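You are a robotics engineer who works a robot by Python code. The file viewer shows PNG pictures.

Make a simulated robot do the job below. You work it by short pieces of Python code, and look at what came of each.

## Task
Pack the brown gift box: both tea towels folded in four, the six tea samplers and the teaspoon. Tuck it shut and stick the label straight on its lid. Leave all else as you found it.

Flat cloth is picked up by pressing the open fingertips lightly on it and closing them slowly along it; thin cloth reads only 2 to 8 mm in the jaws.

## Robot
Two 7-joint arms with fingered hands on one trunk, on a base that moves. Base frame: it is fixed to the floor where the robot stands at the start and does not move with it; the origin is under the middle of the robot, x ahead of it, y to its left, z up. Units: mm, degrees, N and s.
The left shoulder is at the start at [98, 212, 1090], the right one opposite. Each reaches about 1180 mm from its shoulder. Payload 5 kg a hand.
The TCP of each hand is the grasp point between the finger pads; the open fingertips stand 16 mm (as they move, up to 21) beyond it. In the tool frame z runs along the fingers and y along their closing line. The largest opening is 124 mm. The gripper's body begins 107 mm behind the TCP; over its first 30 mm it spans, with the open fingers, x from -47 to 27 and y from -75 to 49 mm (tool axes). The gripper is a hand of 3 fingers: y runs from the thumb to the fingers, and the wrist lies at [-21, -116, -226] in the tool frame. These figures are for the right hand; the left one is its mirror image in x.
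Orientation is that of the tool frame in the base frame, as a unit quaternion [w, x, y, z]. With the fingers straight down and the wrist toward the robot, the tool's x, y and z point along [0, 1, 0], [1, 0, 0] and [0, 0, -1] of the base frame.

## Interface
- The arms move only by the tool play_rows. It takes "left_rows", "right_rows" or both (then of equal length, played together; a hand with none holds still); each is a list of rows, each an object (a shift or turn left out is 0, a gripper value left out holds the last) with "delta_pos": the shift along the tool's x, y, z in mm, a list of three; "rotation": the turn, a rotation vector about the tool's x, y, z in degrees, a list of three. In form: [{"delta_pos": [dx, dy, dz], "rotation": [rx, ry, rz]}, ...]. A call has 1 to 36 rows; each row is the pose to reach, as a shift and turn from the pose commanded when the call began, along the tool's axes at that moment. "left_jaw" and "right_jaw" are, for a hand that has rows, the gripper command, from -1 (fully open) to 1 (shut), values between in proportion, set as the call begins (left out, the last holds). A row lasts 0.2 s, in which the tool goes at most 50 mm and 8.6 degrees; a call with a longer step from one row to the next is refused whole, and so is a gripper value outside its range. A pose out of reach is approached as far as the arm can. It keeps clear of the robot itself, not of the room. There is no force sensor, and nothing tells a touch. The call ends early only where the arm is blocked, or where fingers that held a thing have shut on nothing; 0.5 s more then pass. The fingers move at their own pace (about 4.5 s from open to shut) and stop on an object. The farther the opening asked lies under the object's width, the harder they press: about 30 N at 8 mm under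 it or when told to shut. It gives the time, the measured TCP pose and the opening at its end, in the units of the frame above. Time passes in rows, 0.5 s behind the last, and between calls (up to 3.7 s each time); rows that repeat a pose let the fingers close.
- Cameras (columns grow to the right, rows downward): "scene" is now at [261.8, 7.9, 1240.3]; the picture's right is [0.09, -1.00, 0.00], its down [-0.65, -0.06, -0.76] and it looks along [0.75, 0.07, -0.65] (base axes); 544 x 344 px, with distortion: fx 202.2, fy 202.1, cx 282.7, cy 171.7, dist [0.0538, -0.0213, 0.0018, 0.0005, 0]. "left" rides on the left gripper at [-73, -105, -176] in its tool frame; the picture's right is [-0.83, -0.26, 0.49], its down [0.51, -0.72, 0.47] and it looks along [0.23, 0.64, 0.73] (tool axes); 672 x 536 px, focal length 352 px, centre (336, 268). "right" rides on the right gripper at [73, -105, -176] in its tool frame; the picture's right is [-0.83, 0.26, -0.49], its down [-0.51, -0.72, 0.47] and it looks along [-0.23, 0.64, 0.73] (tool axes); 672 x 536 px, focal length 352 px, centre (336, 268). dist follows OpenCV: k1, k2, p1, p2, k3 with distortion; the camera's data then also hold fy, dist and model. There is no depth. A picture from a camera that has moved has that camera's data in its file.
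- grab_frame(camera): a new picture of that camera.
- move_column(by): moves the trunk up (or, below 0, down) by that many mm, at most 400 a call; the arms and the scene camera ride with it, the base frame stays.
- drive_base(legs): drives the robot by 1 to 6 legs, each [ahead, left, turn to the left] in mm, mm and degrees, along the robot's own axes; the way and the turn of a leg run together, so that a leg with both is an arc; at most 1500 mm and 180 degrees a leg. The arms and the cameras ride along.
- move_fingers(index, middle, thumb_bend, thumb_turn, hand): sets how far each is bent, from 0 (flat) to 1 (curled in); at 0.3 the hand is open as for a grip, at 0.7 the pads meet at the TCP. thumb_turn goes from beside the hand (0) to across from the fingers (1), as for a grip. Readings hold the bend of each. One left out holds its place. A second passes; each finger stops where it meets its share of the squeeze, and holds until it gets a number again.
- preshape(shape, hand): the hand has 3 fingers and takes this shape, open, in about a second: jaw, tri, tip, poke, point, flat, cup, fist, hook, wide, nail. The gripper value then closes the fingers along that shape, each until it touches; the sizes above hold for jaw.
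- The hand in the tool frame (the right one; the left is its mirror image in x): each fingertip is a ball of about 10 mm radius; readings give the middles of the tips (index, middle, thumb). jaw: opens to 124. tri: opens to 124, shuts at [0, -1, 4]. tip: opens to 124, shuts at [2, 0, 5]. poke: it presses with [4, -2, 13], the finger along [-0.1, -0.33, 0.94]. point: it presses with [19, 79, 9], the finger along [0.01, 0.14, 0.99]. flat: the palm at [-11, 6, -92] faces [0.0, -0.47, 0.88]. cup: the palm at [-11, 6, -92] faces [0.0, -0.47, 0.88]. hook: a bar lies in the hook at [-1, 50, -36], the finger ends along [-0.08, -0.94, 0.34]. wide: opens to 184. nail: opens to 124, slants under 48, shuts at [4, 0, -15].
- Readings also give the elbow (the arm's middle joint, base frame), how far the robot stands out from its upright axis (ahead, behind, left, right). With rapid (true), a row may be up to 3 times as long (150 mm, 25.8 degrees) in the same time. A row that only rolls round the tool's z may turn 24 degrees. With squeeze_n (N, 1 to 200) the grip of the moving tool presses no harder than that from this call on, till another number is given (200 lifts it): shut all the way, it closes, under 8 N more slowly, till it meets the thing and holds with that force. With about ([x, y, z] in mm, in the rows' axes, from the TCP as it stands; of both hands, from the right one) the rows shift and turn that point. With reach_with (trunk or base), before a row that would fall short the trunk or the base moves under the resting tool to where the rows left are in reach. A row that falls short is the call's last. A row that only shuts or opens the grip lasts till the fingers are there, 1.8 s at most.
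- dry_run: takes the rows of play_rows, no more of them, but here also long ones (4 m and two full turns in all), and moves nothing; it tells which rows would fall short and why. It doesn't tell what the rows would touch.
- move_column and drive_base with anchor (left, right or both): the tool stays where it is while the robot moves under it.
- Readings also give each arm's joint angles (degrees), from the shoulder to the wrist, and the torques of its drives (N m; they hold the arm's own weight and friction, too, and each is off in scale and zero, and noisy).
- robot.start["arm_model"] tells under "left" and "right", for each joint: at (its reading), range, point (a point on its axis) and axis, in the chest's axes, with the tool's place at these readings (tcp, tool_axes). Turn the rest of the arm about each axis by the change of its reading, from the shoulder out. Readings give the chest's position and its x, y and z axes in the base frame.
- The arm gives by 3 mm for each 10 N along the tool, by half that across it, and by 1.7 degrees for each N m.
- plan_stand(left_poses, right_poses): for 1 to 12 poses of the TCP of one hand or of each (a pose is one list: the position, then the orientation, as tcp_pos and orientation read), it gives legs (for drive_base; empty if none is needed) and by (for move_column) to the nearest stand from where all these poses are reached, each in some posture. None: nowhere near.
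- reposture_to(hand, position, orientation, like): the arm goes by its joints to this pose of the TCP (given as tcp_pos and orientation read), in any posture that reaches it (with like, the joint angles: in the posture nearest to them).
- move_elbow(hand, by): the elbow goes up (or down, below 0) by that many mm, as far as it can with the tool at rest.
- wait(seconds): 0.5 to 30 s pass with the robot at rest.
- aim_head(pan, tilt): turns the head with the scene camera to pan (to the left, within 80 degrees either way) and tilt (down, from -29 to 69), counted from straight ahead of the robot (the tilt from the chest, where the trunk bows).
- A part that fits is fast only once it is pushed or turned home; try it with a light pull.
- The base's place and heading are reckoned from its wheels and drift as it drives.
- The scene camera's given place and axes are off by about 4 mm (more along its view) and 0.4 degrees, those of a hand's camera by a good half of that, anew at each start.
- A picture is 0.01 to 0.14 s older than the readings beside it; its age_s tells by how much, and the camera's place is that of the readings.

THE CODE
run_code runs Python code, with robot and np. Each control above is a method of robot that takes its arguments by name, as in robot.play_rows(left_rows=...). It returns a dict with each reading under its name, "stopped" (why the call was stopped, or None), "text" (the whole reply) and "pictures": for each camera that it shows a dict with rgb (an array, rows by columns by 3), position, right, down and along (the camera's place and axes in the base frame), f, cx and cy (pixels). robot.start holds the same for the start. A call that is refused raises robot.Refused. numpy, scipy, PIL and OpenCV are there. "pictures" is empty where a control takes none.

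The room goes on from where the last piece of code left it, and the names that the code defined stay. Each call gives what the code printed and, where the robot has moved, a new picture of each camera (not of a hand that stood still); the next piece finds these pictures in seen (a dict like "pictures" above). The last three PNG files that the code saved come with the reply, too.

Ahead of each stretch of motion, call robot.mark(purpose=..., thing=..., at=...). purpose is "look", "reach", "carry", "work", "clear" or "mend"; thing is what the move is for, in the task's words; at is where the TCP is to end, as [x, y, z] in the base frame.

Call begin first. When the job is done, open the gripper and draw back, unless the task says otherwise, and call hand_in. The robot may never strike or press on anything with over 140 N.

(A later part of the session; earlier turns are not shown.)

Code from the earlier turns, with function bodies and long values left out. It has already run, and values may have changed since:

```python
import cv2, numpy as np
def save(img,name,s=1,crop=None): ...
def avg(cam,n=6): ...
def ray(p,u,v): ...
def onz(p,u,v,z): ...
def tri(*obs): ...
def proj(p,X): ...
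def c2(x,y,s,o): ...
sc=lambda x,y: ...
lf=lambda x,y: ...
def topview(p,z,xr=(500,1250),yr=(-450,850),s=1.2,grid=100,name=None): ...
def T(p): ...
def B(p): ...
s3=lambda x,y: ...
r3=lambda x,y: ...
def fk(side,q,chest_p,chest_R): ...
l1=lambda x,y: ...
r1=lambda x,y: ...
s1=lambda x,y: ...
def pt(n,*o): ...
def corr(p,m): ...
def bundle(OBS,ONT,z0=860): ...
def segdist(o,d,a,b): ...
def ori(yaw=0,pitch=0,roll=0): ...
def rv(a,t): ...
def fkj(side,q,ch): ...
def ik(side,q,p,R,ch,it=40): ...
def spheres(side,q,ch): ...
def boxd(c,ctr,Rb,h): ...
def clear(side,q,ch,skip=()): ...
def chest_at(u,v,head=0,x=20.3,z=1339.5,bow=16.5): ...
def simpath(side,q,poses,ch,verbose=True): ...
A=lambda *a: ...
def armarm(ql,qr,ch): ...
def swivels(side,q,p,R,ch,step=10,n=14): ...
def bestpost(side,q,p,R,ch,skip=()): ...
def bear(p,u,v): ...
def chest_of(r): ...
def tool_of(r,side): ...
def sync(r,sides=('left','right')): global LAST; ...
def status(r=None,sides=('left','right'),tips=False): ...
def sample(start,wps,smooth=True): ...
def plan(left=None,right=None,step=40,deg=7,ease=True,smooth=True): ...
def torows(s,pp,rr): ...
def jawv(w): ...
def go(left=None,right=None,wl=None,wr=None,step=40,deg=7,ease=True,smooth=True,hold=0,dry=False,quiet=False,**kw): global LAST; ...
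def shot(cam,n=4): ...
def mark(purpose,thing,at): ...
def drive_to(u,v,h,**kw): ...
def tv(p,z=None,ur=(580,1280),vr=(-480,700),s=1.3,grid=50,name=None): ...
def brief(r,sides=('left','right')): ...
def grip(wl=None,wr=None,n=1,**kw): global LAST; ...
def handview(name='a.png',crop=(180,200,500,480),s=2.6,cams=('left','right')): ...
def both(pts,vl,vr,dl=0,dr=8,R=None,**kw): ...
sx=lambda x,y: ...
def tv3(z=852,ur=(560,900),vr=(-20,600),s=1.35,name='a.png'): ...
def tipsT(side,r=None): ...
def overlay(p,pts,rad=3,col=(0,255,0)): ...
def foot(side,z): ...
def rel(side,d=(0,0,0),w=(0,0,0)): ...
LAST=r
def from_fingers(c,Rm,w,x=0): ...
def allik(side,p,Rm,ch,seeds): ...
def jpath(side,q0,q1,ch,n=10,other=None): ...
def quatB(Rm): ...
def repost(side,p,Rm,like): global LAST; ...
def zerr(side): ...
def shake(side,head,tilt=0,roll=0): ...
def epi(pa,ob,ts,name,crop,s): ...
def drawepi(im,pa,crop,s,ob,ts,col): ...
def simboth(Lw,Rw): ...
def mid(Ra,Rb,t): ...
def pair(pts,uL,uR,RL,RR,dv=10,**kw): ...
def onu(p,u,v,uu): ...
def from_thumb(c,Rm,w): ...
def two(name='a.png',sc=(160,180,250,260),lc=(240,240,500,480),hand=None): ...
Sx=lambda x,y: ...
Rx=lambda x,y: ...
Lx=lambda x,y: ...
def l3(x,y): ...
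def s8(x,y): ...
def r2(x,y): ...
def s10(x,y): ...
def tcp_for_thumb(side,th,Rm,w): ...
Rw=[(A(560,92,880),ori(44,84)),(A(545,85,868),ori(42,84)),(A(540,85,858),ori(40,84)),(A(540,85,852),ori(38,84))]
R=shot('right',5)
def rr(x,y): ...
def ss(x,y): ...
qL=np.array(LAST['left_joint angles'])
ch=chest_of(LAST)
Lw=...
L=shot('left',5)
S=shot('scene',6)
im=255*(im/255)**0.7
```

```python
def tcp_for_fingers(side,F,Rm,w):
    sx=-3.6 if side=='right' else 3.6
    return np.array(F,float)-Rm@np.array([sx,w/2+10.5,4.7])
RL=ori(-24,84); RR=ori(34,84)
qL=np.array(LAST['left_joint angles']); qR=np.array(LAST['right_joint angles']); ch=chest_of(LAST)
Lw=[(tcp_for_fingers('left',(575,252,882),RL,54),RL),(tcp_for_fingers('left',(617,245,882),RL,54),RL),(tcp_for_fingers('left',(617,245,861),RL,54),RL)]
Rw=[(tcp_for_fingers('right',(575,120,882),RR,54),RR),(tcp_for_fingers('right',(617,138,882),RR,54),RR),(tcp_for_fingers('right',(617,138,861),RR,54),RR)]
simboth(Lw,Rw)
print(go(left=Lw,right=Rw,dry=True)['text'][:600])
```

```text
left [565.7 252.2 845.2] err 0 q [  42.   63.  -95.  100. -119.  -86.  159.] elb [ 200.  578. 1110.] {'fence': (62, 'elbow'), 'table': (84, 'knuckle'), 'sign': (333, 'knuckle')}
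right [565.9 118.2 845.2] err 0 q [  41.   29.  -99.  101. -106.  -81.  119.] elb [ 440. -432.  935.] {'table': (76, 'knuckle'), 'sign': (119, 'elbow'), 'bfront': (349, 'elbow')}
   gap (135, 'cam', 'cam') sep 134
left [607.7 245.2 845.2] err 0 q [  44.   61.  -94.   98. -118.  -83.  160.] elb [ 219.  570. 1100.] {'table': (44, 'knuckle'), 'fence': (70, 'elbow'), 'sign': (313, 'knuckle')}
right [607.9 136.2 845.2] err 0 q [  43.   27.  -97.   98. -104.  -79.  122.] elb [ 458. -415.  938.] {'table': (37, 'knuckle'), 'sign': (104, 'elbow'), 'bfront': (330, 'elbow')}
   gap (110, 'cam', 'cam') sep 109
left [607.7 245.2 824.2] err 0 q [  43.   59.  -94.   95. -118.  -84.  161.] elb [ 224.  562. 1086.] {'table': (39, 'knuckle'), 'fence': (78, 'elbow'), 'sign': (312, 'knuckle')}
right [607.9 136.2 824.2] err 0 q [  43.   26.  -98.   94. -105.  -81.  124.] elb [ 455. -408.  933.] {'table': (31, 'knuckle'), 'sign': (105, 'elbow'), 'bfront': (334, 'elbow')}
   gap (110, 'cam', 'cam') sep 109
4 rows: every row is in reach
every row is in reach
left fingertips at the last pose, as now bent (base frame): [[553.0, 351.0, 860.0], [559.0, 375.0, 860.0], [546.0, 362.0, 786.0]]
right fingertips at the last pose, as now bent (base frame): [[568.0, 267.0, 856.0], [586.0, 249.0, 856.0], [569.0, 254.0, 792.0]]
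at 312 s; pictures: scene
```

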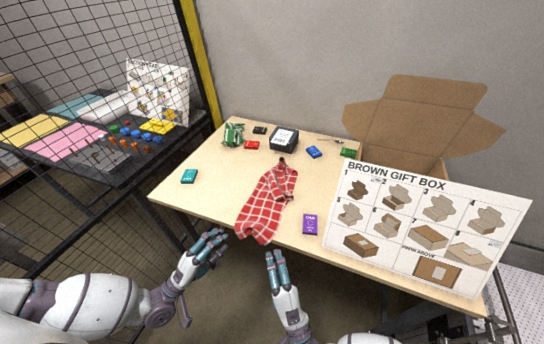

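```python
mark("reach","red tea towel",(608,190,824))
r=go(left=Lw,right=Rw,wr=54,step=14,smooth=False)
brief(r,['left','right']); print(tipsT('left'),tipsT('right'))
L=shot('left',4); R=shot('right',4)
im=L['rgb'].astype(float); im=255*(im/255)**0.7
save(im.astype(np.uint8),'l.png',3,(250,230,600,480))
im=R['rgb'].astype(float); im=255*(im/255)**0.7
save(im.astype(np.uint8),'r.png',3,(100,210,450,460))
```

```text
t 313.8 stopped None base [168.2, -23.2, 20.7] chest [ 181.7  -57.2 1338.8]
left tcp [608.  245.1 825.3] err [ 0.3 -0.1  1.1] [-0.  -0.1 -0.1] w 55.5 elb [ 225.8  563.2 1086.9] q [  44.   59.  -95.   95. -118.  -85.  161.] {'fence': (78, 'elbow'), 'sign': (312, 'knuckle'), 'disp': (456, 'knuckle')}
right tcp [607.9 136.  824.8] err [ 0.1 -0.1  0.6] [-0.1 -0.1  0.1] w 53.3 elb [ 454.6 -408.8  931.9] q [  43.   26.  -98.   95. -105.  -80.  124.] {'sign': (105, 'elbow'), 'bfront': (334, 'elbow'), 'bright': (334, 'elbow')}
left cmd [607.7 245.2 824.2] err [ 0.3 -0.1  1.1] [-0.  -0.1 -0.1] w 55.5 [[-8.7, 37.7, 5.0], [15.8, 39.0, 4.9], [0.7, -37.9, 2.6]] [11.89, 21.94, 7.03, 6.91, -0.51, -1.11, 0.0]
right cmd [607.9 136.2 824.2] err [ 0.1 -0.1  0.6] [-0.1 -0.1  0.1] w 53.3 [[8.8, 36.3, 4.6], [-16.1, 37.1, 5.5], [0.3, -38.3, 3.2]] [17.52, 2.32, 7.95, 12.19, -0.85, -1.51, 0.08]
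[[612.5 233.5 862.3]
 [622.5 255.9 863.6]
 [607.1 246.3 787.3]] [[609.9 148.1 860.4]
 [624.6 128.  861.2]
 [607.2 135.7 786.4]]
at 314 s; pictures: scene, right, left, l.png, r.png
```

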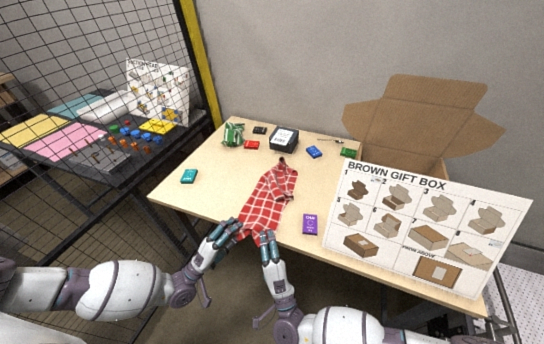

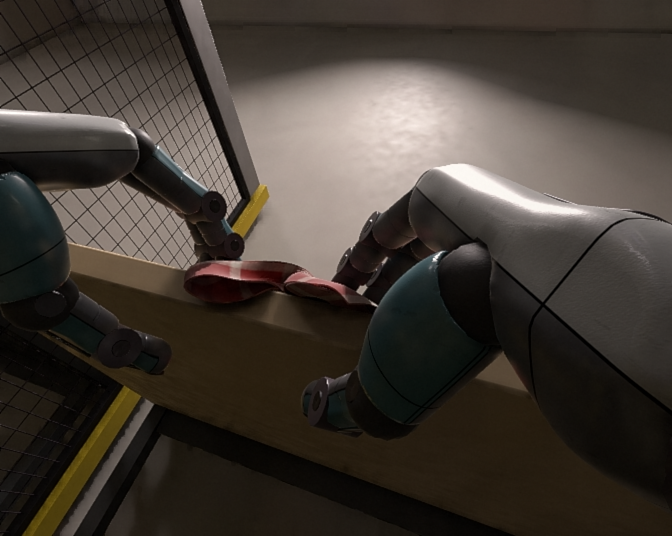

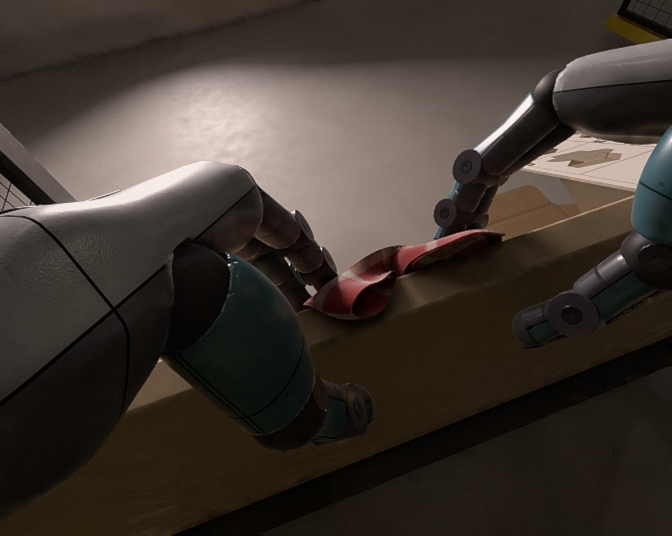

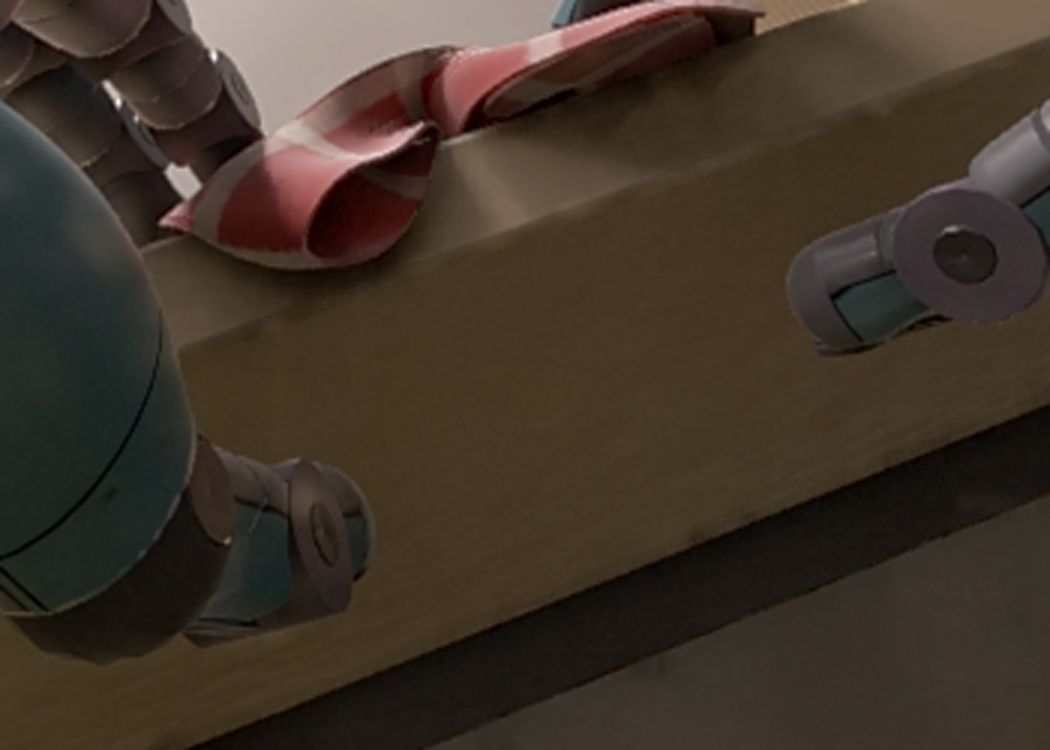

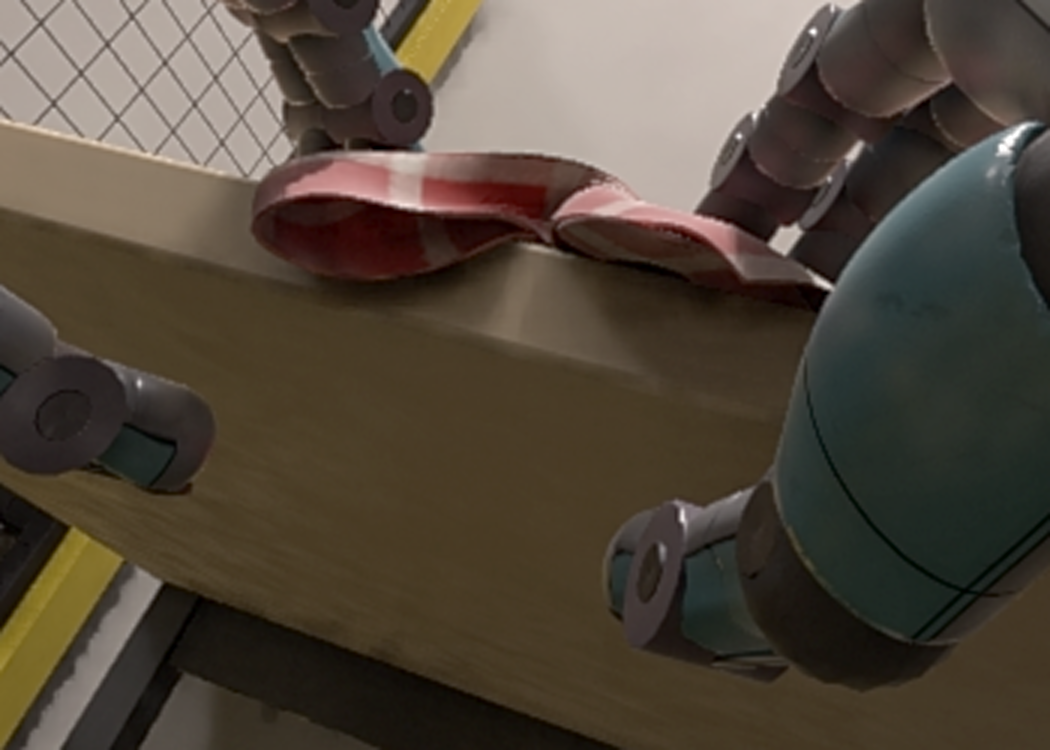

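```python
r=go(left=[(tcp_for_fingers('left',(617,245,860.5),RL,26),RL)],right=[(tcp_for_fingers('right',(617,138,859),RR,26),RR)],wl=26,wr=26,step=2.8,ease=False,quiet=True)
print(zerr('left'),zerr('right')); print(tipsT('left'),tipsT('right'))
r=go(left=[(tcp_for_fingers('left',(595,249,860.5),RL,26),RL)],right=[(tcp_for_fingers('right',(594,126,859),RR,26),RR)],step=5,ease=False,quiet=True)
print(tipsT('left'),tipsT('right'))
L=shot('left',4); R=shot('right',4); S=shot('scene',5)
im=L['rgb'].astype(float); im=255*(im/255)**0.7
save(im.astype(np.uint8),'l.png',3,(250,230,600,480))
im=R['rgb'].astype(float); im=255*(im/255)**0.7
save(im.astype(np.uint8),'r.png',3,(100,210,450,460))
save(S['rgb'],'s.png',9,(205,195,305,275))
```

```text
-0.7200192362035978 -0.5200192362035523
[[613.5 232.3 864.4]
 [622.5 256.7 864.5]
 [609.6 243.8 814.8]] [[610.8 146.8 858.2]
 [623.1 127.4 859.1]
 [610.9 137.1 812.2]]
[[589.7 237.9 860.2]
 [598.8 259.8 861.1]
 [586.2 248.7 814.1]] [[588.  136.7 859.4]
 [601.3 116.6 857.2]
 [588.4 126.5 812.2]]
at 317 s; pictures: scene, right, left, l.png, r.png, s.png
```

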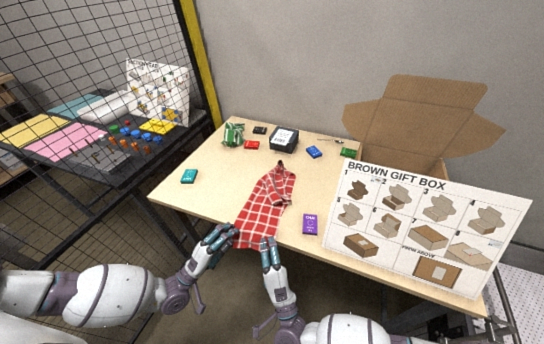

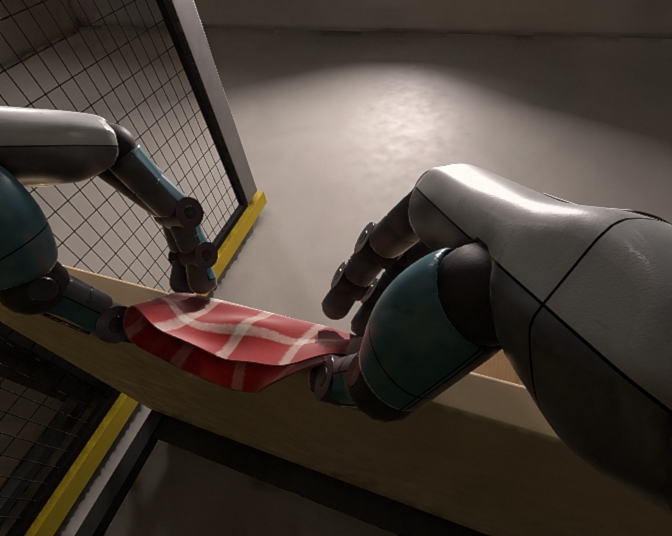

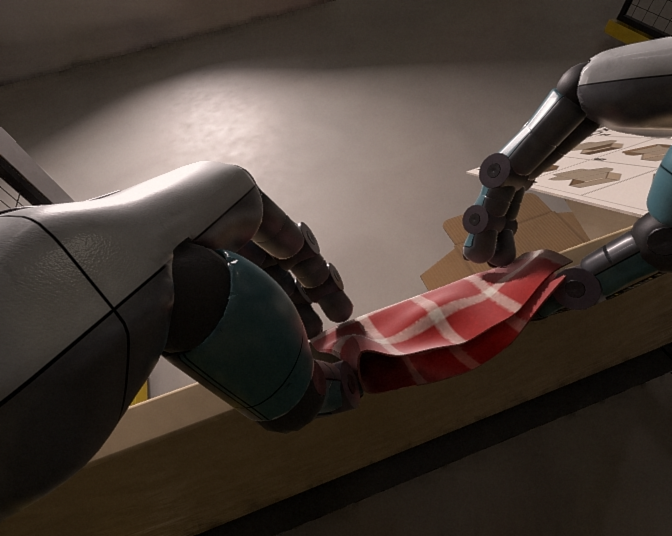

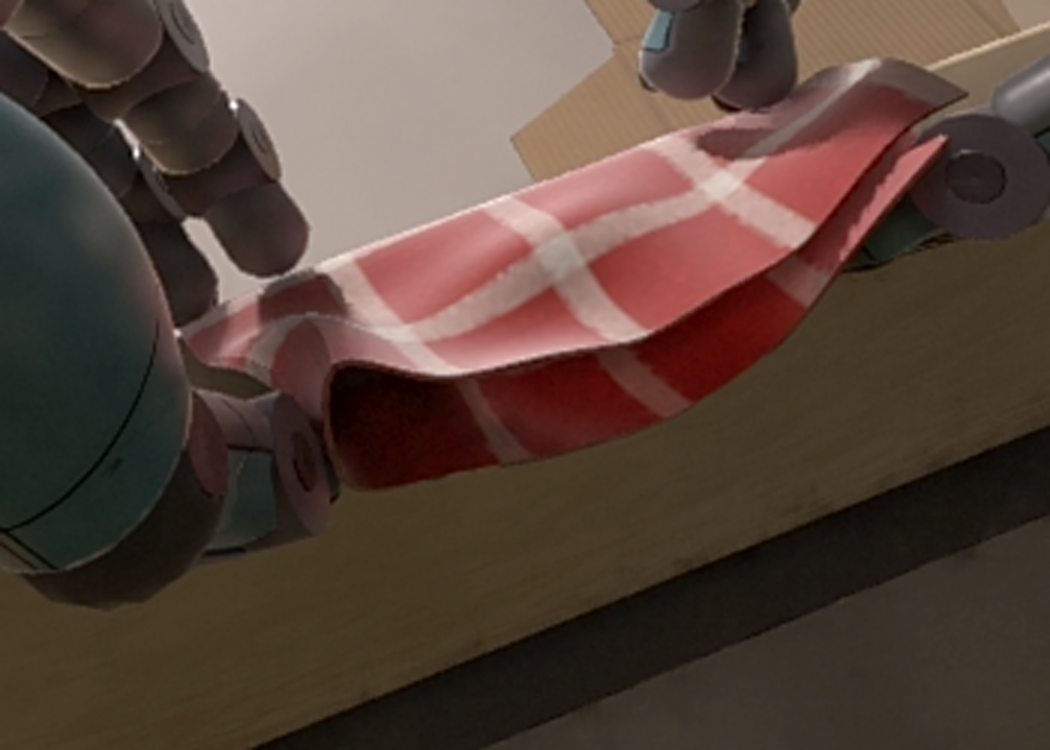

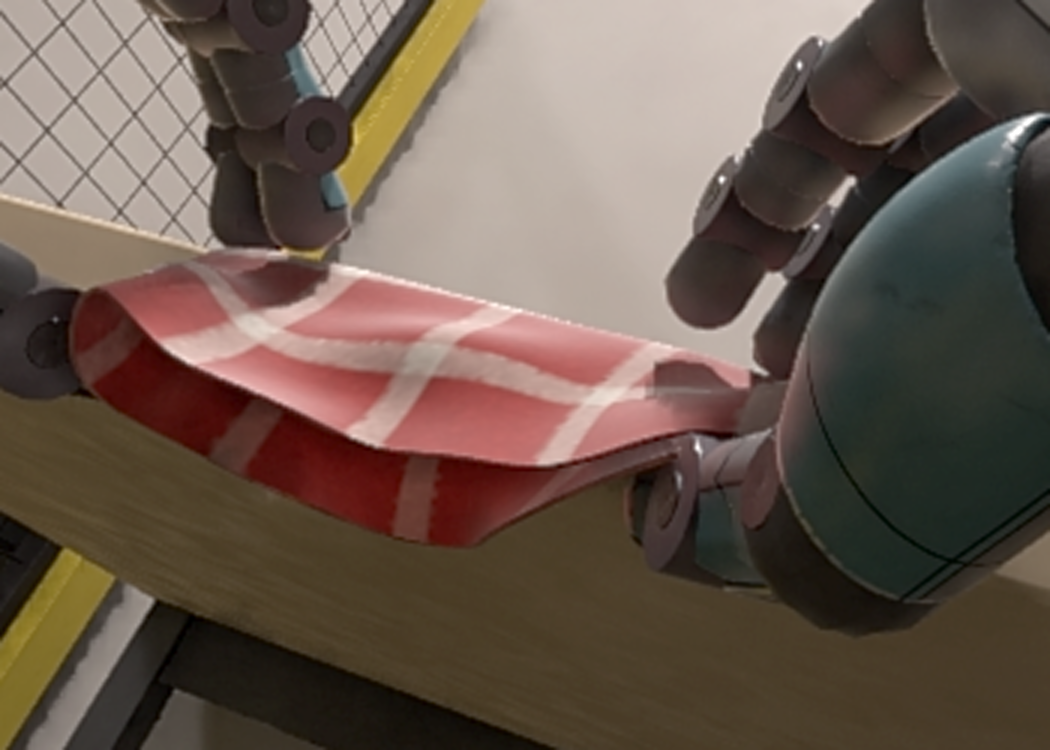

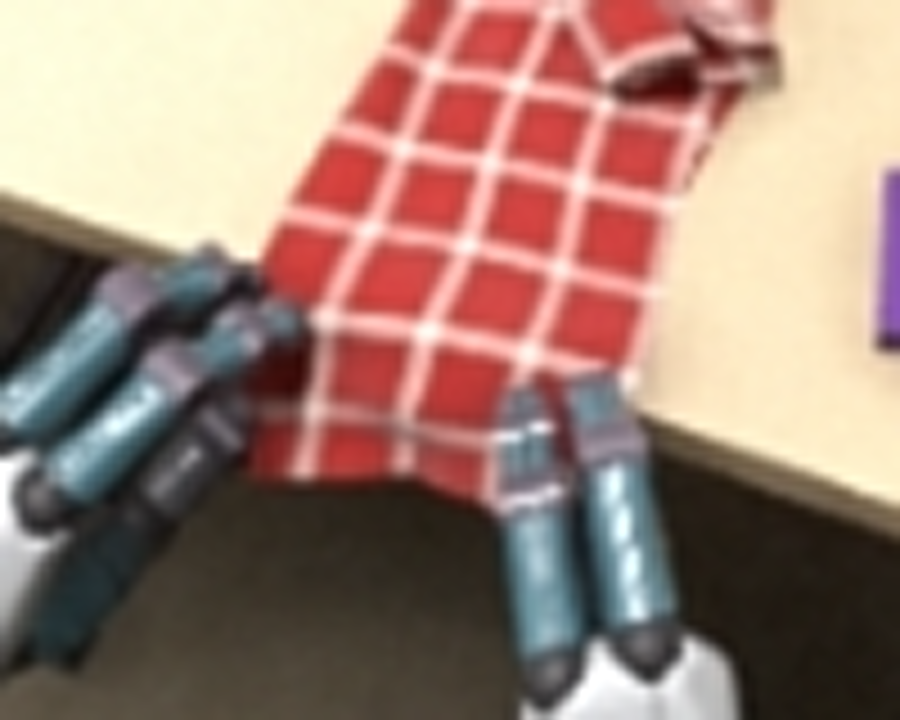

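```python
def l3(x,y): return (250+x/3-0.33,230+y/3-0.33)
def r3(x,y): return (100+x/3-0.33,210+y/3-0.33)
for nm,a,b in [('tube end',l3(328,420),r3(72,330)),('top stripe1 hem',l3(455,376),r3(180,360)),('top stripe2 hem',l3(628,343),r3(365,445)),('top stripe3 hem',l3(795,245),r3(548,463)),('low stripe1',l3(510,462),r3(225,470)),('low stripe2',l3(675,412),r3(412,540)),('x1 s1',l3(405,333),r3(260,332))]:
    pt(nm,(L,*a),(R,*b))
print([np.round(onu(L,*l3(183,335),u)) for u in (600,609)],[np.round(onu(L,*l3(270,385),u)) for u in (575,585)])
print('corners',[np.round(onu(L,*l3(968,97),u)) for u in (555,565)],[np.round(onu(L,*l3(948,140),u)) for u in (555,565)])
```

```text
tube end [555.4 242.9 804.3] [4.2, 4.2]
top stripe1 hem [559.  220.6 805.6] [3.8, 3.8]
top stripe2 hem [574.9 185.6 805.5] [4.2, 4.2]
top stripe3 hem [572.7 148.7 811.6] [4.0, 4.0]
low stripe1 [580.1 213.3 794.4] [4.3, 4.3]
low stripe2 [594.3 176.6 795.9] [4.2, 4.2]
x1 s1 [576.5 221.9 821.9] [4.0, 4.0]
[array([600., 262., 851.]), array([609., 262., 855.])] [array([575., 249., 825.]), array([585., 248., 828.])]
corners [array([555., 113., 825.]), array([565., 105., 829.])] [array([555., 122., 819.]), array([565., 114., 822.])]
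at 317 s; pictures: none, as the robot has not moved
```

```python
r=go(left=[(tcp_for_fingers('left',(597,248,865),RL,54),RL)],right=[(tcp_for_fingers('right',(594,127,860),RR,0),RR)],wl=54,wr=0,step=2.6,ease=False,quiet=True,hold=1)
r=go(left=[(tcp_for_fingers('left',(606,231,866),RL,54),RL)],step=10,ease=False,quiet=True)
r=go(left=[(tcp_for_fingers('left',(597,234,864),RL,26),RL),(tcp_for_fingers('left',(594,236,861),RL,0),RL)],wl=0,step=2.7,ease=False,smooth=False,hold=2)
brief(r,['left','right']); print(tipsT('left'),tipsT('right'))
L=shot('left',4); R=shot('right',4); S=shot('scene',5)
im=L['rgb'].astype(float); im=255*(im/255)**0.7
save(im.astype(np.uint8),'l.png',3,(250,230,600,480))
im=R['rgb'].astype(float); im=255*(im/255)**0.7
save(im.astype(np.uint8),'r.png',3,(100,210,450,460))
save(S['rgb'],'s.png',9,(205,195,305,275))
```

```text
t 323.0 stopped None base [168.3, -23.2, 20.7] chest [ 181.3  -57.  1339.5]
left tcp [586.5 235.1 851.5] err [-0.7  0.   0.5] [-0.   0.1 -0.1] w 0.0 elb [ 209.8  573.7 1102.9] q [  43.   62.  -94.  101. -118.  -83.  158.] {'fence': (66, 'elbow'), 'sign': (311, 'knuckle'), 'disp': (478, 'knuckle')}
left cmd [587.3 235.1 851. ] err [-0.7  0.   0.5] [-0.   0.1 -0.1] w 0.0 [[-9.6, 5.8, 6.3], [15.9, 10.3, 6.0], [-0.5, -12.9, 5.8]] [12.02, 23.12, 7.52, 6.89, -0.29, -1.42, -0.05]
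right cmd [587.2 126.8 850. ] err [ 0.5 -0.7  0.9] [-0.3 -0.1 -0. ] w 0.0 [[7.3, 9.1, 5.6], [-17.5, 9.3, 6.0], [-0.9, -11.2, 5.0]] [16.63, 2.12, 7.87, 11.84, -1.0, -1.44, 0.12]
[[588.9 223.5 856.6]
 [599.5 246.7 861.1]
 [590.4 232.8 838.1]] [[589.  135.8 859.3]
 [603.3 115.5 859.6]
 [591.4 127.4 839.2]]
at 324 s; pictures: scene, right, left, l.png, r.png, s.png
```

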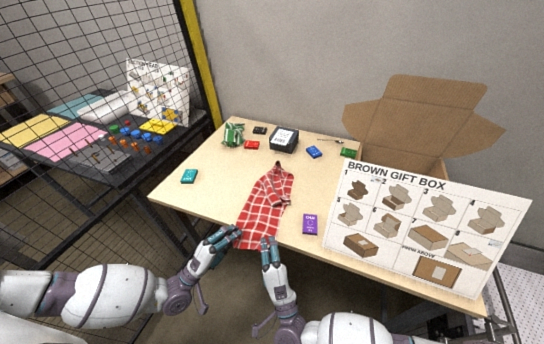

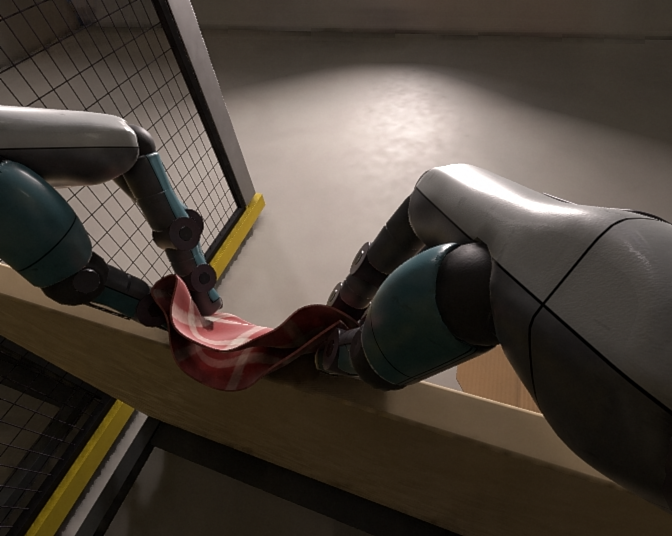

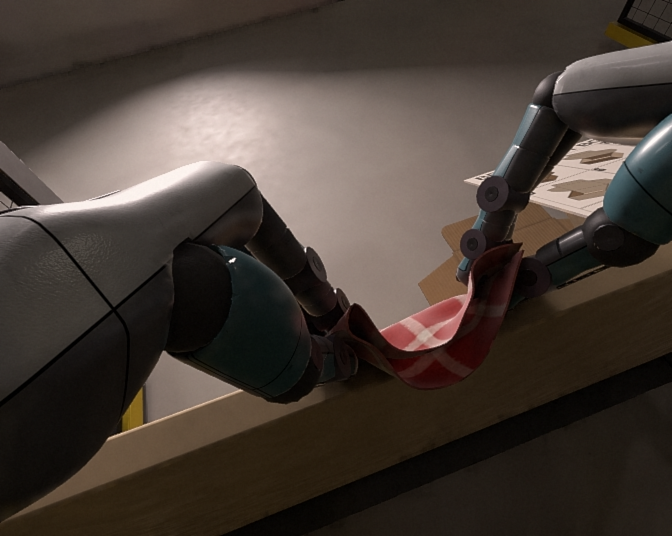

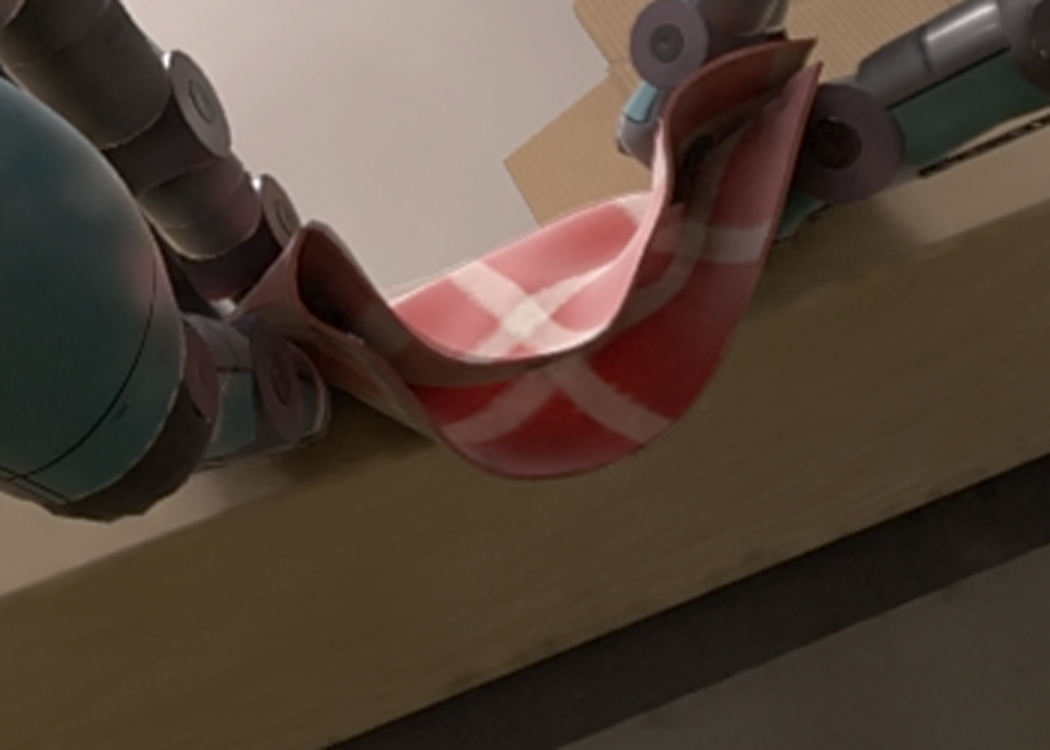

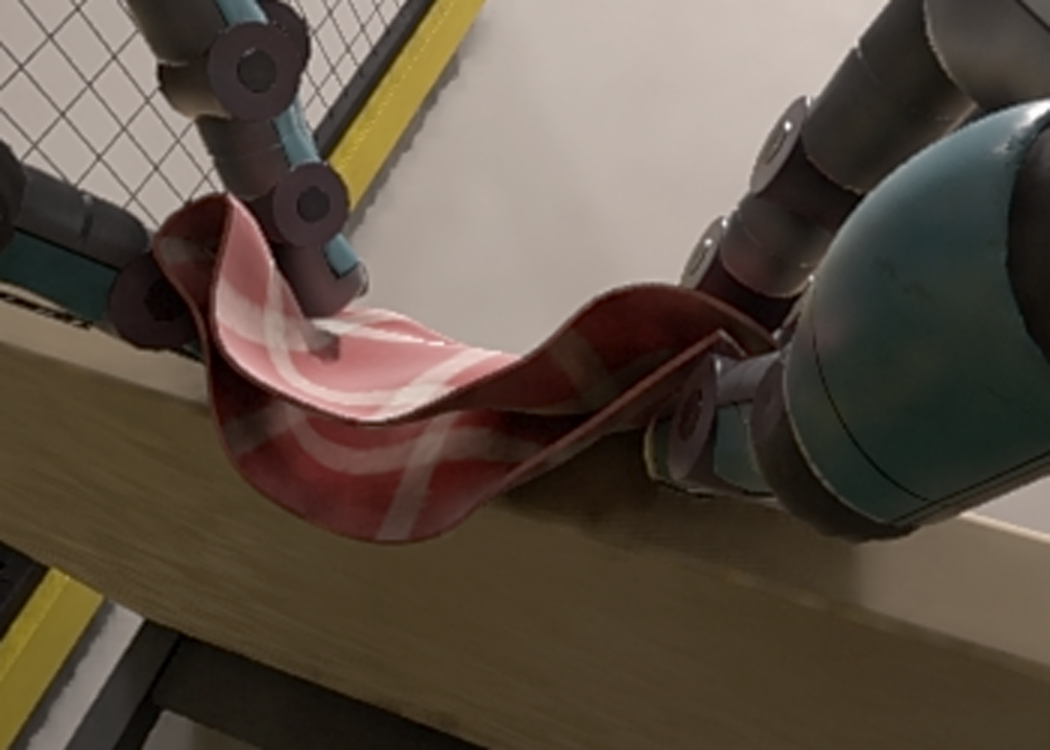

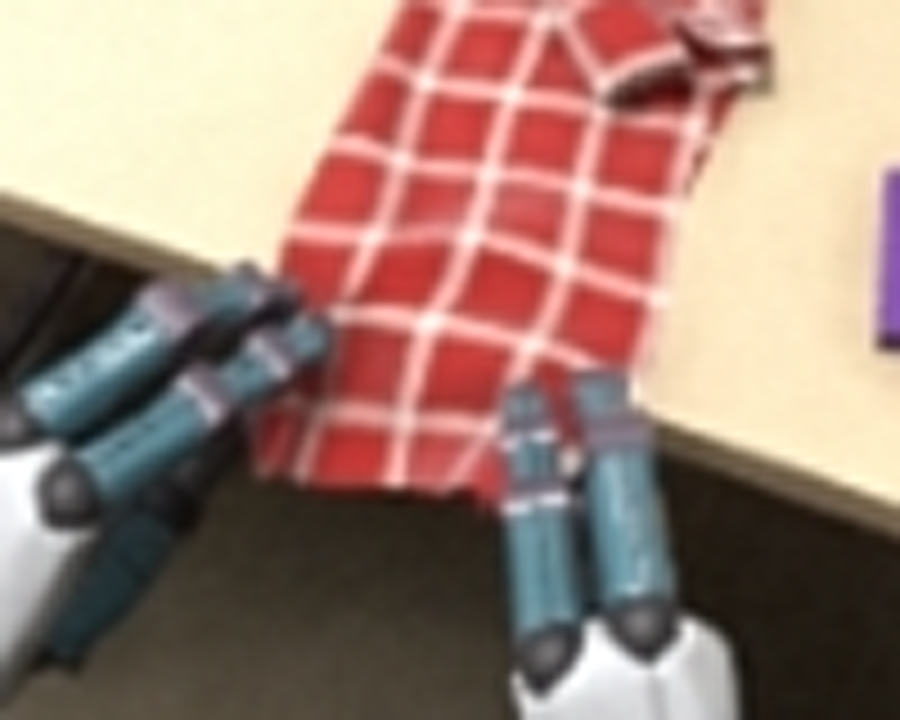

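```python
qL=np.array(LAST['left_joint angles']); qR=np.array(LAST['right_joint angles']); ch=chest_of(LAST)
def pair(u,v,z,pit,sep=116,yl=-24,yr=34,roll=0):
    return (A(u,v+sep/2,z),ori(yl,pit,roll)),(A(u,v-sep/2,z),ori(yr,pit,-roll))
print(np.round(ori(0,0,10),2))
P=[pair(600,185,900,80),pair(680,190,1030,66),pair(750,190,1180,55),pair(760,190,1335,48)]
Lw=[p[0] for p in P]; Rw=[p[1] for p in P]
simboth(Lw,Rw)
print(go(left=Lw,right=Rw,dry=True)['text'][:500])
```

```text
[[ 0.   1.   0. ]
 [ 1.   0.   0.2]
 [ 0.2  0.  -1. ]]
left [600. 243. 900.] err 0 q [  46.   68.  -94.  109. -115.  -76.  157.] elb [ 197.  596. 1148.] {'fence': (44, 'elbow'), 'table': (67, 'thumb'), 'sign': (320, 'knuckle')}
right [600. 127. 900.] err 0 q [ 44.  31. -96. 110. -98. -74. 113.] elb [ 462. -447.  954.] {'table': (59, 'thumb'), 'sign': (108, 'elbow'), 'bfront': (329, 'elbow')}
   gap (122, 'cam', 'cam') sep 116
left [ 680.  248. 1030.] err 0 q [ 58.  79. -86. 126. -95. -47. 152.] elb [ 175.  626. 1243.] {'fence': (14, 'elbow'), 'table': (144, 'thumb'), 'sign': (319, 'knuckle')}
right [ 680.  132. 1030.] err 0 q [ 54.  36. -85. 128. -62. -64.  91.] elb [ 521. -469. 1009.] {'sign': (85, 'elbow'), 'table': (95, 'elbow'), 'bfront': (274, 'elbow')}
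   gap (126, 'knuckle', 'knuckle') sep 116
left [ 750.  248. 1180.] err 0 q [ 77.  82. -77. 132. -45. -21. 122.] elb [ 181.  633. 1292.] {'fence': (7, 'elbow'), 'table': (313, 'thumb'), 'sign': (326, 'knuckle')}
right [ 750.  132. 1180.] err 0 q [ 72.  35. -74. 136. -20. -69.  74.] elb [ 614. -453. 1111.] {'sign': (57, 'elbow'), 'table': (176, 'elbow'), 'bfront': (211, 'elbow')}
   gap (114, 'knuckle', 'knuckle') sep 116
left [ 760.  248. 1335.] err 0 q [116.  81. -90. 132.  38. -21.  59.] elb [ 194.  634. 1351.] {'fence': (6, 'elbow'), 'sign': (401, 'thumb'), 'flaps': (474, 'knuckle')}
right [ 760.  132. 1335.] err 0 q [ 90.  32. -63. 135.  13. -79.  66.] elb [ 677. -418. 1231.] {'sign': (70, 'elbow'), 'bfront': (238, 'elbow'), 'bright': (238, 'elbow')}
   gap (106, 'knuckle', 'knuckle') sep 116
15 rows: every row is in reach
every row is in reach
left fingertips at the last pose, as now bent (base frame): [[701.0, 384.0, 1336.0], [707.0, 405.0, 1337.0], [691.0, 397.0, 1324.0]]
right fingertips at the last pose, as now bent (base frame): [[721.0, 293.0, 1339.0], [738.0, 276.0, 1339.0], [717.0, 277.0, 1325.0]]
at 324 s; pictures: scene
```

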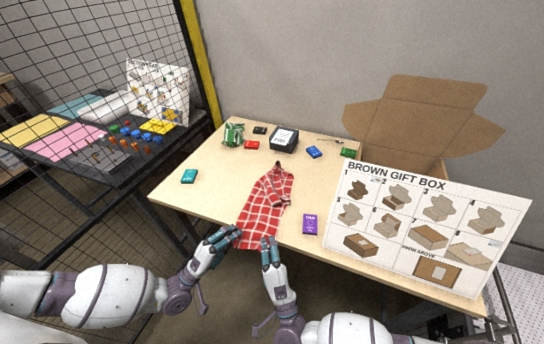

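```python
P=[pair(605,186,905,80),pair(680,190,1000,68),pair(725,200,1060,62)]
chf=chest_at(162-138,-62-22,9)
q1=simpath('left',qL,[p[0] for p in P],ch); q2=simpath('right',qR,[p[1] for p in P],ch)
P2=[pair(587,178,1060,62),pair(590,185,1180,55),pair(585,190,1310,48),pair(575,190,1225,48),pair(690,190,1160,48),pair(800,190,1085,48),pair(770,190,1030,52),pair(690,190,950,66),pair(600,190,875,82)]
print('--- far stand')
for a,b in P2:
    q1=simpath('left',q1,[a],chf); q2=simpath('right',q2,[b],chf); print('   ',armarm(q1,q2,chf))
```

```text
left [605. 244. 905.] err 0 q [  46.   68.  -93.  110. -115.  -75.  157.] elb [ 197.  597. 1151.] {'fence': (43, 'elbow'), 'table': (63, 'thumb'), 'sign': (320, 'knuckle')}
left [ 680.  248. 1000.] err 0 q [ 57.  76. -88. 122. -99. -51. 154.] elb [ 187.  621. 1222.] {'fence': (19, 'elbow'), 'table': (111, 'thumb'), 'sign': (315, 'knuckle')}
left [ 725.  258. 1060.] err 0 q [ 64.  79. -83. 125. -87. -37. 151.] elb [ 186.  627. 1251.] {'fence': (13, 'elbow'), 'table': (180, 'thumb'), 'sign': (319, 'knuckle')}
right [605. 128. 905.] err 0 q [ 45.  31. -96. 110. -97. -74. 113.] elb [ 465. -447.  956.] {'table': (55, 'thumb'), 'sign': (107, 'elbow'), 'bfront': (326, 'elbow')}
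right [ 680.  132. 1000.] err 0 q [ 52.  35. -87. 124. -69. -63.  97.] elb [ 512. -468. 1001.] {'table': (86, 'fore'), 'sign': (89, 'elbow'), 'bfront': (283, 'elbow')}
right [ 725.  142. 1060.] err 0 q [ 59.  35. -82. 128. -49. -62.  87.] elb [ 555. -459. 1035.] {'sign': (70, 'elbow'), 'table': (107, 'elbow'), 'bfront': (244, 'elbow')}
--- far stand
left [ 587.  236. 1060.] err 0 q [ 64.  80. -83. 125. -87. -37. 151.] elb [  48.  604. 1254.] {'fence': (36, 'elbow'), 'table': (208, 'thumb'), 'sign': (351, 'knuckle')}
right [ 587.  120. 1060.] err 0 q [ 60.  34. -82. 128. -49. -62.  87.] elb [ 417. -481. 1034.] {'table': (178, 'elbow'), 'sign': (188, 'elbow'), 'bfront': (378, 'knuckle')}
    (122, 'knuckle', 'knuckle')
left [ 590.  243. 1180.] err 0 q [ 75.  87. -76. 134. -54. -20. 132.] elb [  13.  610. 1309.] {'fence': (30, 'elbow'), 'table': (330, 'thumb'), 'sign': (389, 'knuckle')}
right [ 590.  127. 1180.] err 0 q [ 72.  32. -75. 136. -21. -72.  73.] elb [ 481. -450. 1099.] {'sign': (165, 'elbow'), 'table': (193, 'elbow'), 'bfront': (328, 'elbow')}
    (114, 'knuckle', 'knuckle')
left [ 585.  248. 1310.] err 0 q [ 95.  89. -72. 136.  39. -17.  55.] elb [   1.  610. 1336.] {'fence': (30, 'elbow'), 'sign': (448, 'knuckle'), 'table': (468, 'thumb')}
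right [ 585.  132. 1310.] err 0 q [ 86.  26. -65. 138.   7. -85.  65.] elb [ 541. -400. 1196.] {'sign': (163, 'elbow'), 'table': (267, 'elbow'), 'bfront': (313, 'elbow')}
    (106, 'knuckle', 'knuckle')
left [ 575.  248. 1225.] err 0 q [ 87.  90. -77. 137.  -3. -14.  89.] elb [  -9.  609. 1329.] {'fence': (31, 'elbow'), 'table': (388, 'thumb'), 'sign': (412, 'knuckle')}
right [ 575.  132. 1225.] err 0 q [ 79.  28. -71. 139.  -5. -82.  68.] elb [ 515. -419. 1140.] {'sign': (157, 'elbow'), 'table': (219, 'elbow'), 'bfront': (310, 'elbow')}
    (106, 'knuckle', 'knuckle')
left [ 690.  248. 1160.] err 0 q [ 82.  75. -76. 121. -13. -13.  94.] elb [ 103.  602. 1276.] {'fence': (38, 'elbow'), 'table': (305, 'thumb'), 'sign': (334, 'knuckle')}
right [ 690.  132. 1160.] err 0 q [ 76.  33. -72. 124.  -8. -63.  71.] elb [ 496. -455. 1128.] {'sign': (168, 'elbow'), 'table': (214, 'elbow'), 'bfront': (326, 'elbow')}
    (106, 'knuckle', 'knuckle')
left [ 800.  248. 1085.] err 0 q [ 74.  61. -70. 103. -22.  -7.  96.] elb [ 192.  564. 1204.] {'fence': (76, 'elbow'), 'table': (230, 'thumb'), 'sign': (291, 'knuckle')}
right [ 800.  132. 1085.] err 0 q [ 73.  31. -72. 107. -13. -46.  75.] elb [ 489. -448. 1111.] {'sign': (95, 'wrist'), 'table': (200, 'elbow'), 'bfront': (245, 'thumb')}
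    (106, 'knuckle', 'knuckle')
left [ 770.  248. 1030.] err 0 q [ 49.  56. -46. 103. -35.  -2.  95.] elb [ 143.  537. 1105.] {'fence': (103, 'elbow'), 'table': (168, 'thumb'), 'sign': (292, 'knuckle')}
right [ 770.  132. 1030.] err 0 q [ 64.  31. -71. 107. -28. -44.  81.] elb [ 451. -450. 1056.] {'sign': (88, 'wrist'), 'table': (147, 'fore'), 'bfront': (239, 'palm')}
    (111, 'knuckle', 'knuckle')
left [690. 248. 950.] err 0 q [ 16.  29.  -6. 102. -43.  23.  76.] elb [ 25. 365. 915.] {'table': (63, 'thumb'), 'fence': (275, 'elbow'), 'sign': (305, 'knuckle')}
right [690. 132. 950.] err 0 q [ 45.  28. -67. 105. -72. -41. 104.] elb [ 347. -445.  957.] {'table': (63, 'thumb'), 'sign': (94, 'wrist'), 'bfront': (275, 'knuckle')}
    (126, 'knuckle', 'knuckle')
left [600. 248. 875.] err 0 q [  7.  12.   9.  92. -34.  52.  56.] elb [-24. 227. 867.] {'table': (65, 'thumb'), 'fence': (312, 'fore'), 'sign': (321, 'knuckle')}
right [600. 132. 875.] err 0 q [  38.   25.  -74.   94. -108.  -58.  130.] elb [ 295. -427.  920.] {'table': (57, 'thumb'), 'sign': (126, 'palm'), 'bfront': (353, 'knuckle')}
    (120, 'cam', 'cam')
at 324 s; pictures: none, as the robot has not moved
```

```python
for yl,pit,dv in ((-12,72,0),(-8,62,-20)):
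  print('=====',yl,pit)
  P=[pair(605,186,905,80,yl=-20),pair(680,190,1000,pit+2,yl=yl-3),pair(725,200+dv,1060,pit,yl=yl)]
  q1=simpath('left',qL,[p[0] for p in P],ch,verbose=False); q2=simpath('right',qR,[p[1] for p in P],ch,verbose=False)
  P2=[pair(u,v+dv,z,p,yl=yl) for u,v,z,p in [(587,178,1060,pit),(595,185,1180,pit),(595,190,1310,pit),(578,190,1225,pit),(690,190,1160,pit),(800,190,1085,pit),(770,190,1030,pit),(690,190,955,pit+3),(600,190,875,82)]]
  for a,b in P2:
    q1=simpath('left',q1,[a],chf); q2=simpath('right',q2,[b],chf); print('   ',armarm(q1,q2,chf))
```

```text
===== -12 72
left [ 587.  236. 1060.] err 0 q [ 57.  74. -82. 126. -82. -56. 137.] elb [  68.  594. 1213.] {'fence': (46, 'elbow'), 'table': (195, 'thumb'), 'sign': (345, 'thumb')}
right [ 587.  120. 1060.] err 0 q [ 57.  34. -84. 124. -66. -62.  97.] elb [ 405. -481. 1022.] {'table': (179, 'elbow'), 'sign': (192, 'elbow'), 'bfront': (378, 'knuckle')}
    (84, 'cam', 'cam')
left [ 595.  243. 1180.] err 0 q [ 65.  81. -76. 135. -67. -48. 131.] elb [  44.  606. 1266.] {'fence': (34, 'elbow'), 'table': (301, 'thumb'), 'sign': (384, 'thumb')}
right [ 595.  127. 1180.] err 0 q [ 65.  33. -79. 132. -49. -64.  85.] elb [ 450. -464. 1062.] {'sign': (174, 'elbow'), 'table': (178, 'elbow'), 'bfront': (351, 'elbow')}
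    (84, 'cam', 'cam')
left [ 595.  248. 1310.] err 0 q [ 75.  86. -68. 140. -45. -40. 122.] elb [  22.  610. 1309.] {'fence': (30, 'elbow'), 'table': (426, 'thumb'), 'sign': (433, 'thumb')}
right [ 595.  132. 1310.] err 0 q [ 77.  30. -72. 137. -30. -70.  75.] elb [ 504. -432. 1127.] {'sign': (160, 'elbow'), 'table': (210, 'elbow'), 'bfront': (315, 'elbow')}
    (84, 'cam', 'cam')
left [ 578.  248. 1225.] err 0 q [ 67.  85. -74. 139. -62. -47. 130.] elb [  19.  609. 1294.] {'fence': (31, 'elbow'), 'table': (349, 'thumb'), 'sign': (413, 'thumb')}
right [ 578.  132. 1225.] err 0 q [ 68.  31. -77. 136. -43. -68.  79.] elb [ 468. -447. 1076.] {'sign': (165, 'elbow'), 'table': (179, 'elbow'), 'bfront': (335, 'elbow')}
    (84, 'cam', 'cam')
left [ 690.  248. 1160.] err 0 q [ 68.  71. -75. 122. -67. -43. 133.] elb [ 113.  590. 1222.] {'fence': (50, 'elbow'), 'table': (263, 'thumb'), 'sign': (335, 'thumb')}
right [ 690.  132. 1160.] err 0 q [ 68.  33. -76. 120. -50. -55.  94.] elb [ 460. -465. 1077.] {'sign': (164, 'fore'), 'table': (184, 'elbow'), 'bfront': (324, 'fore')}
    (84, 'cam', 'cam')
left [ 800.  248. 1085.] err 0 q [ 68.  57. -76. 102. -77. -40. 142.] elb [ 197.  547. 1163.] {'fence': (93, 'elbow'), 'table': (152, 'fore'), 'sign': (270, 'cam')}
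right [ 800.  132. 1085.] err 0 q [ 67.  30. -75. 101. -62. -45. 111.] elb [ 461. -445. 1066.] {'sign': (60, 'wrist'), 'table': (126, 'fore'), 'bfront': (223, 'wrist')}
    (84, 'cam', 'cam')
left [ 770.  248. 1030.] err 0 q [ 64.  58. -78. 102. -83. -45. 145.] elb [ 182.  546. 1147.] {'fence': (94, 'elbow'), 'table': (111, 'fore'), 'sign': (269, 'cam')}
right [ 770.  132. 1030.] err 0 q [ 62.  30. -77. 100. -69. -47. 114.] elb [ 440. -445. 1039.] {'sign': (59, 'wrist'), 'table': (90, 'fore'), 'bfront': (229, 'palm')}
    (84, 'cam', 'cam')
left [690. 248. 955.] err 0 q [ 56.  59. -81. 102. -93. -57. 149.] elb [ 144.  548. 1125.] {'table': (53, 'thumb'), 'fence': (92, 'elbow'), 'sign': (283, 'cam')}
right [690. 132. 955.] err 0 q [ 55.  29. -81. 100. -82. -55. 119.] elb [ 397. -446.  996.] {'table': (52, 'thumb'), 'sign': (81, 'wrist'), 'bfront': (277, 'knuckle')}
    (82, 'cam', 'cam')
left [600. 248. 875.] err 0 q [  47.   57.  -85.   96. -104.  -74.  154.] elb [ 118.  533. 1086.] {'table': (71, 'thumb'), 'fence': (107, 'elbow'), 'sign': (308, 'knuckle')}
right [600. 132. 875.] err 0 q [ 47.  26. -87.  94. -99. -67. 127.] elb [ 352. -428.  953.] {'table': (57, 'thumb'), 'sign': (126, 'palm'), 'bfront': (353, 'knuckle')}
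    (76, 'cam', 'cam')
===== -8 62
left [ 587.  216. 1060.] err 0 q [ 59.  74. -81. 133. -62. -53. 120.] elb [  74.  594. 1215.] {'fence': (46, 'elbow'), 'table': (212, 'thumb'), 'sign': (325, 'knuckle')}
right [ 587.  100. 1060.] err 0 q [ 59.  37. -82. 129. -50. -62.  88.] elb [ 410. -502. 1041.] {'table': (188, 'elbow'), 'sign': (199, 'elbow'), 'bfront': (370, 'knuckle')}
    (72, 'cam', 'cam')
left [ 595.  223. 1180.] err 0 q [ 68.  79. -75. 140. -43. -48. 111.] elb [  58.  605. 1266.] {'fence': (35, 'elbow'), 'table': (319, 'thumb'), 'sign': (366, 'knuckle')}
right [ 595.  107. 1180.] err 0 q [ 69.  35. -77. 136. -32. -67.  78.] elb [ 461. -481. 1090.] {'sign': (178, 'elbow'), 'table': (195, 'elbow'), 'bfront': (350, 'elbow')}
    (72, 'cam', 'cam')
left [ 595.  228. 1310.] err 10 q [ 92.  83. -78. 143. -17. -42. 101.] elb [  48.  610. 1317.] {'fence': (30, 'elbow'), 'sign': (423, 'thumb'), 'table': (441, 'thumb')}
right [ 595.  112. 1310.] err 0 q [ 81.  32. -69. 140. -13. -75.  71.] elb [ 515. -447. 1163.] {'sign': (169, 'elbow'), 'table': (241, 'elbow'), 'bfront': (322, 'elbow')}
    (79, 'cam', 'cam')
left [ 578.  228. 1225.] err 10 q [ 89.  83. -91. 143. -39. -46. 113.] elb [  41.  610. 1306.] {'fence': (30, 'elbow'), 'table': (361, 'thumb'), 'sign': (395, 'knuckle')}
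right [ 578.  112. 1225.] err 0 q [ 73.  33. -75. 140. -27. -72.  74.] elb [ 481. -461. 1107.] {'sign': (170, 'elbow'), 'table': (200, 'elbow'), 'bfront': (332, 'elbow')}
    (79, 'cam', 'cam')
left [ 690.  228. 1160.] err 0 q [ 86.  70. -92. 128. -43. -47. 116.] elb [ 141.  593. 1266.] {'fence': (47, 'elbow'), 'table': (281, 'thumb'), 'sign': (313, 'knuckle')}
right [ 690.  112. 1160.] err 0 q [ 71.  36. -74. 125. -32. -56.  84.] elb [ 467. -486. 1103.] {'sign': (174, 'thumb'), 'table': (203, 'elbow'), 'bfront': (333, 'thumb')}
    (72, 'cam', 'cam')
left [ 800.  228. 1085.] err 0 q [ 83.  58. -91. 108. -51. -44. 125.] elb [ 226.  554. 1221.] {'fence': (86, 'elbow'), 'table': (197, 'fore'), 'sign': (251, 'cam')}
right [ 800.  112. 1085.] err 0 q [ 68.  34. -73. 106. -42. -42.  95.] elb [ 463. -468. 1084.] {'sign': (69, 'wrist'), 'table': (160, 'fore'), 'bfront': (221, 'thumb')}
    (72, 'cam', 'cam')
left [ 770.  228. 1030.] err 0 q [ 78.  59. -93. 108. -58. -47. 129.] elb [ 212.  554. 1199.] {'fence': (86, 'elbow'), 'table': (150, 'thumb'), 'sign': (249, 'cam')}
right [ 770.  112. 1030.] err 0 q [ 63.  33. -73. 106. -50. -43.  99.] elb [ 438. -470. 1051.] {'sign': (68, 'wrist'), 'table': (122, 'fore'), 'bfront': (222, 'palm')}
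    (72, 'cam', 'cam')
left [690. 228. 955.] err 0 q [ 69.  60. -96. 110. -72. -57. 135.] elb [ 175.  558. 1169.] {'table': (71, 'thumb'), 'fence': (82, 'elbow'), 'sign': (264, 'cam')}
right [690. 112. 955.] err 0 q [ 53.  33. -75. 107. -67. -47. 106.] elb [ 384. -474.  999.] {'table': (70, 'thumb'), 'sign': (92, 'palm'), 'bfront': (264, 'knuckle')}
    (71, 'cam', 'cam')
left [600. 228. 875.] err 0 q [  57.   55. -100.   99.  -95.  -82.  146.] elb [ 161.  528. 1099.] {'table': (72, 'knuckle'), 'fence': (112, 'elbow'), 'sign': (284, 'knuckle')}
right [600. 112. 875.] err 0 q [  44.   28.  -82.   95. -103.  -64.  129.] elb [ 329. -446.  946.] {'table': (57, 'thumb'), 'sign': (113, 'palm'), 'bfront': (344, 'knuckle')}
    (61, 'cam', 'cam')
at 324 s; pictures: none, as the robot has not moved
```

```python
mark("work","red tea towel",(595,200,1310))
P=[pair(605,184,905,80,yl=-20),pair(680,195,1000,74,yl=-15),pair(725,212,1060,72,yl=-12)]
r=go(left=[p[0] for p in P],right=[p[1] for p in P],step=32,quiet=True)
r=robot.drive_base(legs=[[-140,0,0]]); sync(r)
P=[pair(595,198,1180,72,yl=-12),pair(595,200,1312,72,yl=-12)]
r=go(left=[p[0] for p in P],right=[p[1] for p in P],step=36)
S=shot('scene',4)
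save(S['rgb'],'s.png',4,(140,60,380,300))
```

```text
t 330.9 stopped None base [39.7, -76.8, 20.9] chest [  41.3  -79.3 1339.3]
left tcp [ 593.9  257.7 1312. ] err [-1.1 -0.3  0. ] [-0.1  0.  -0. ] w 0.0 elb [  13.1  611.7 1310. ] q [ 76.  86. -68. 140. -46. -39. 123.] {'fence': (28, 'elbow'), 'sign': (441, 'thumb'), 'bfront': (596, 'thumb')}
right tcp [ 594.4  142.4 1312.4] err [-0.6  0.4  0.4] [ 0.2 -0.   0.3] w 0.0 elb [ 506.1 -421.5 1128.9] q [ 77.  29. -72. 136. -30. -70.  75.] {'sign': (159, 'elbow'), 'bfront': (313, 'elbow'), 'bright': (313, 'elbow')}
at 332 s; pictures: scene, right, left, s.png
```

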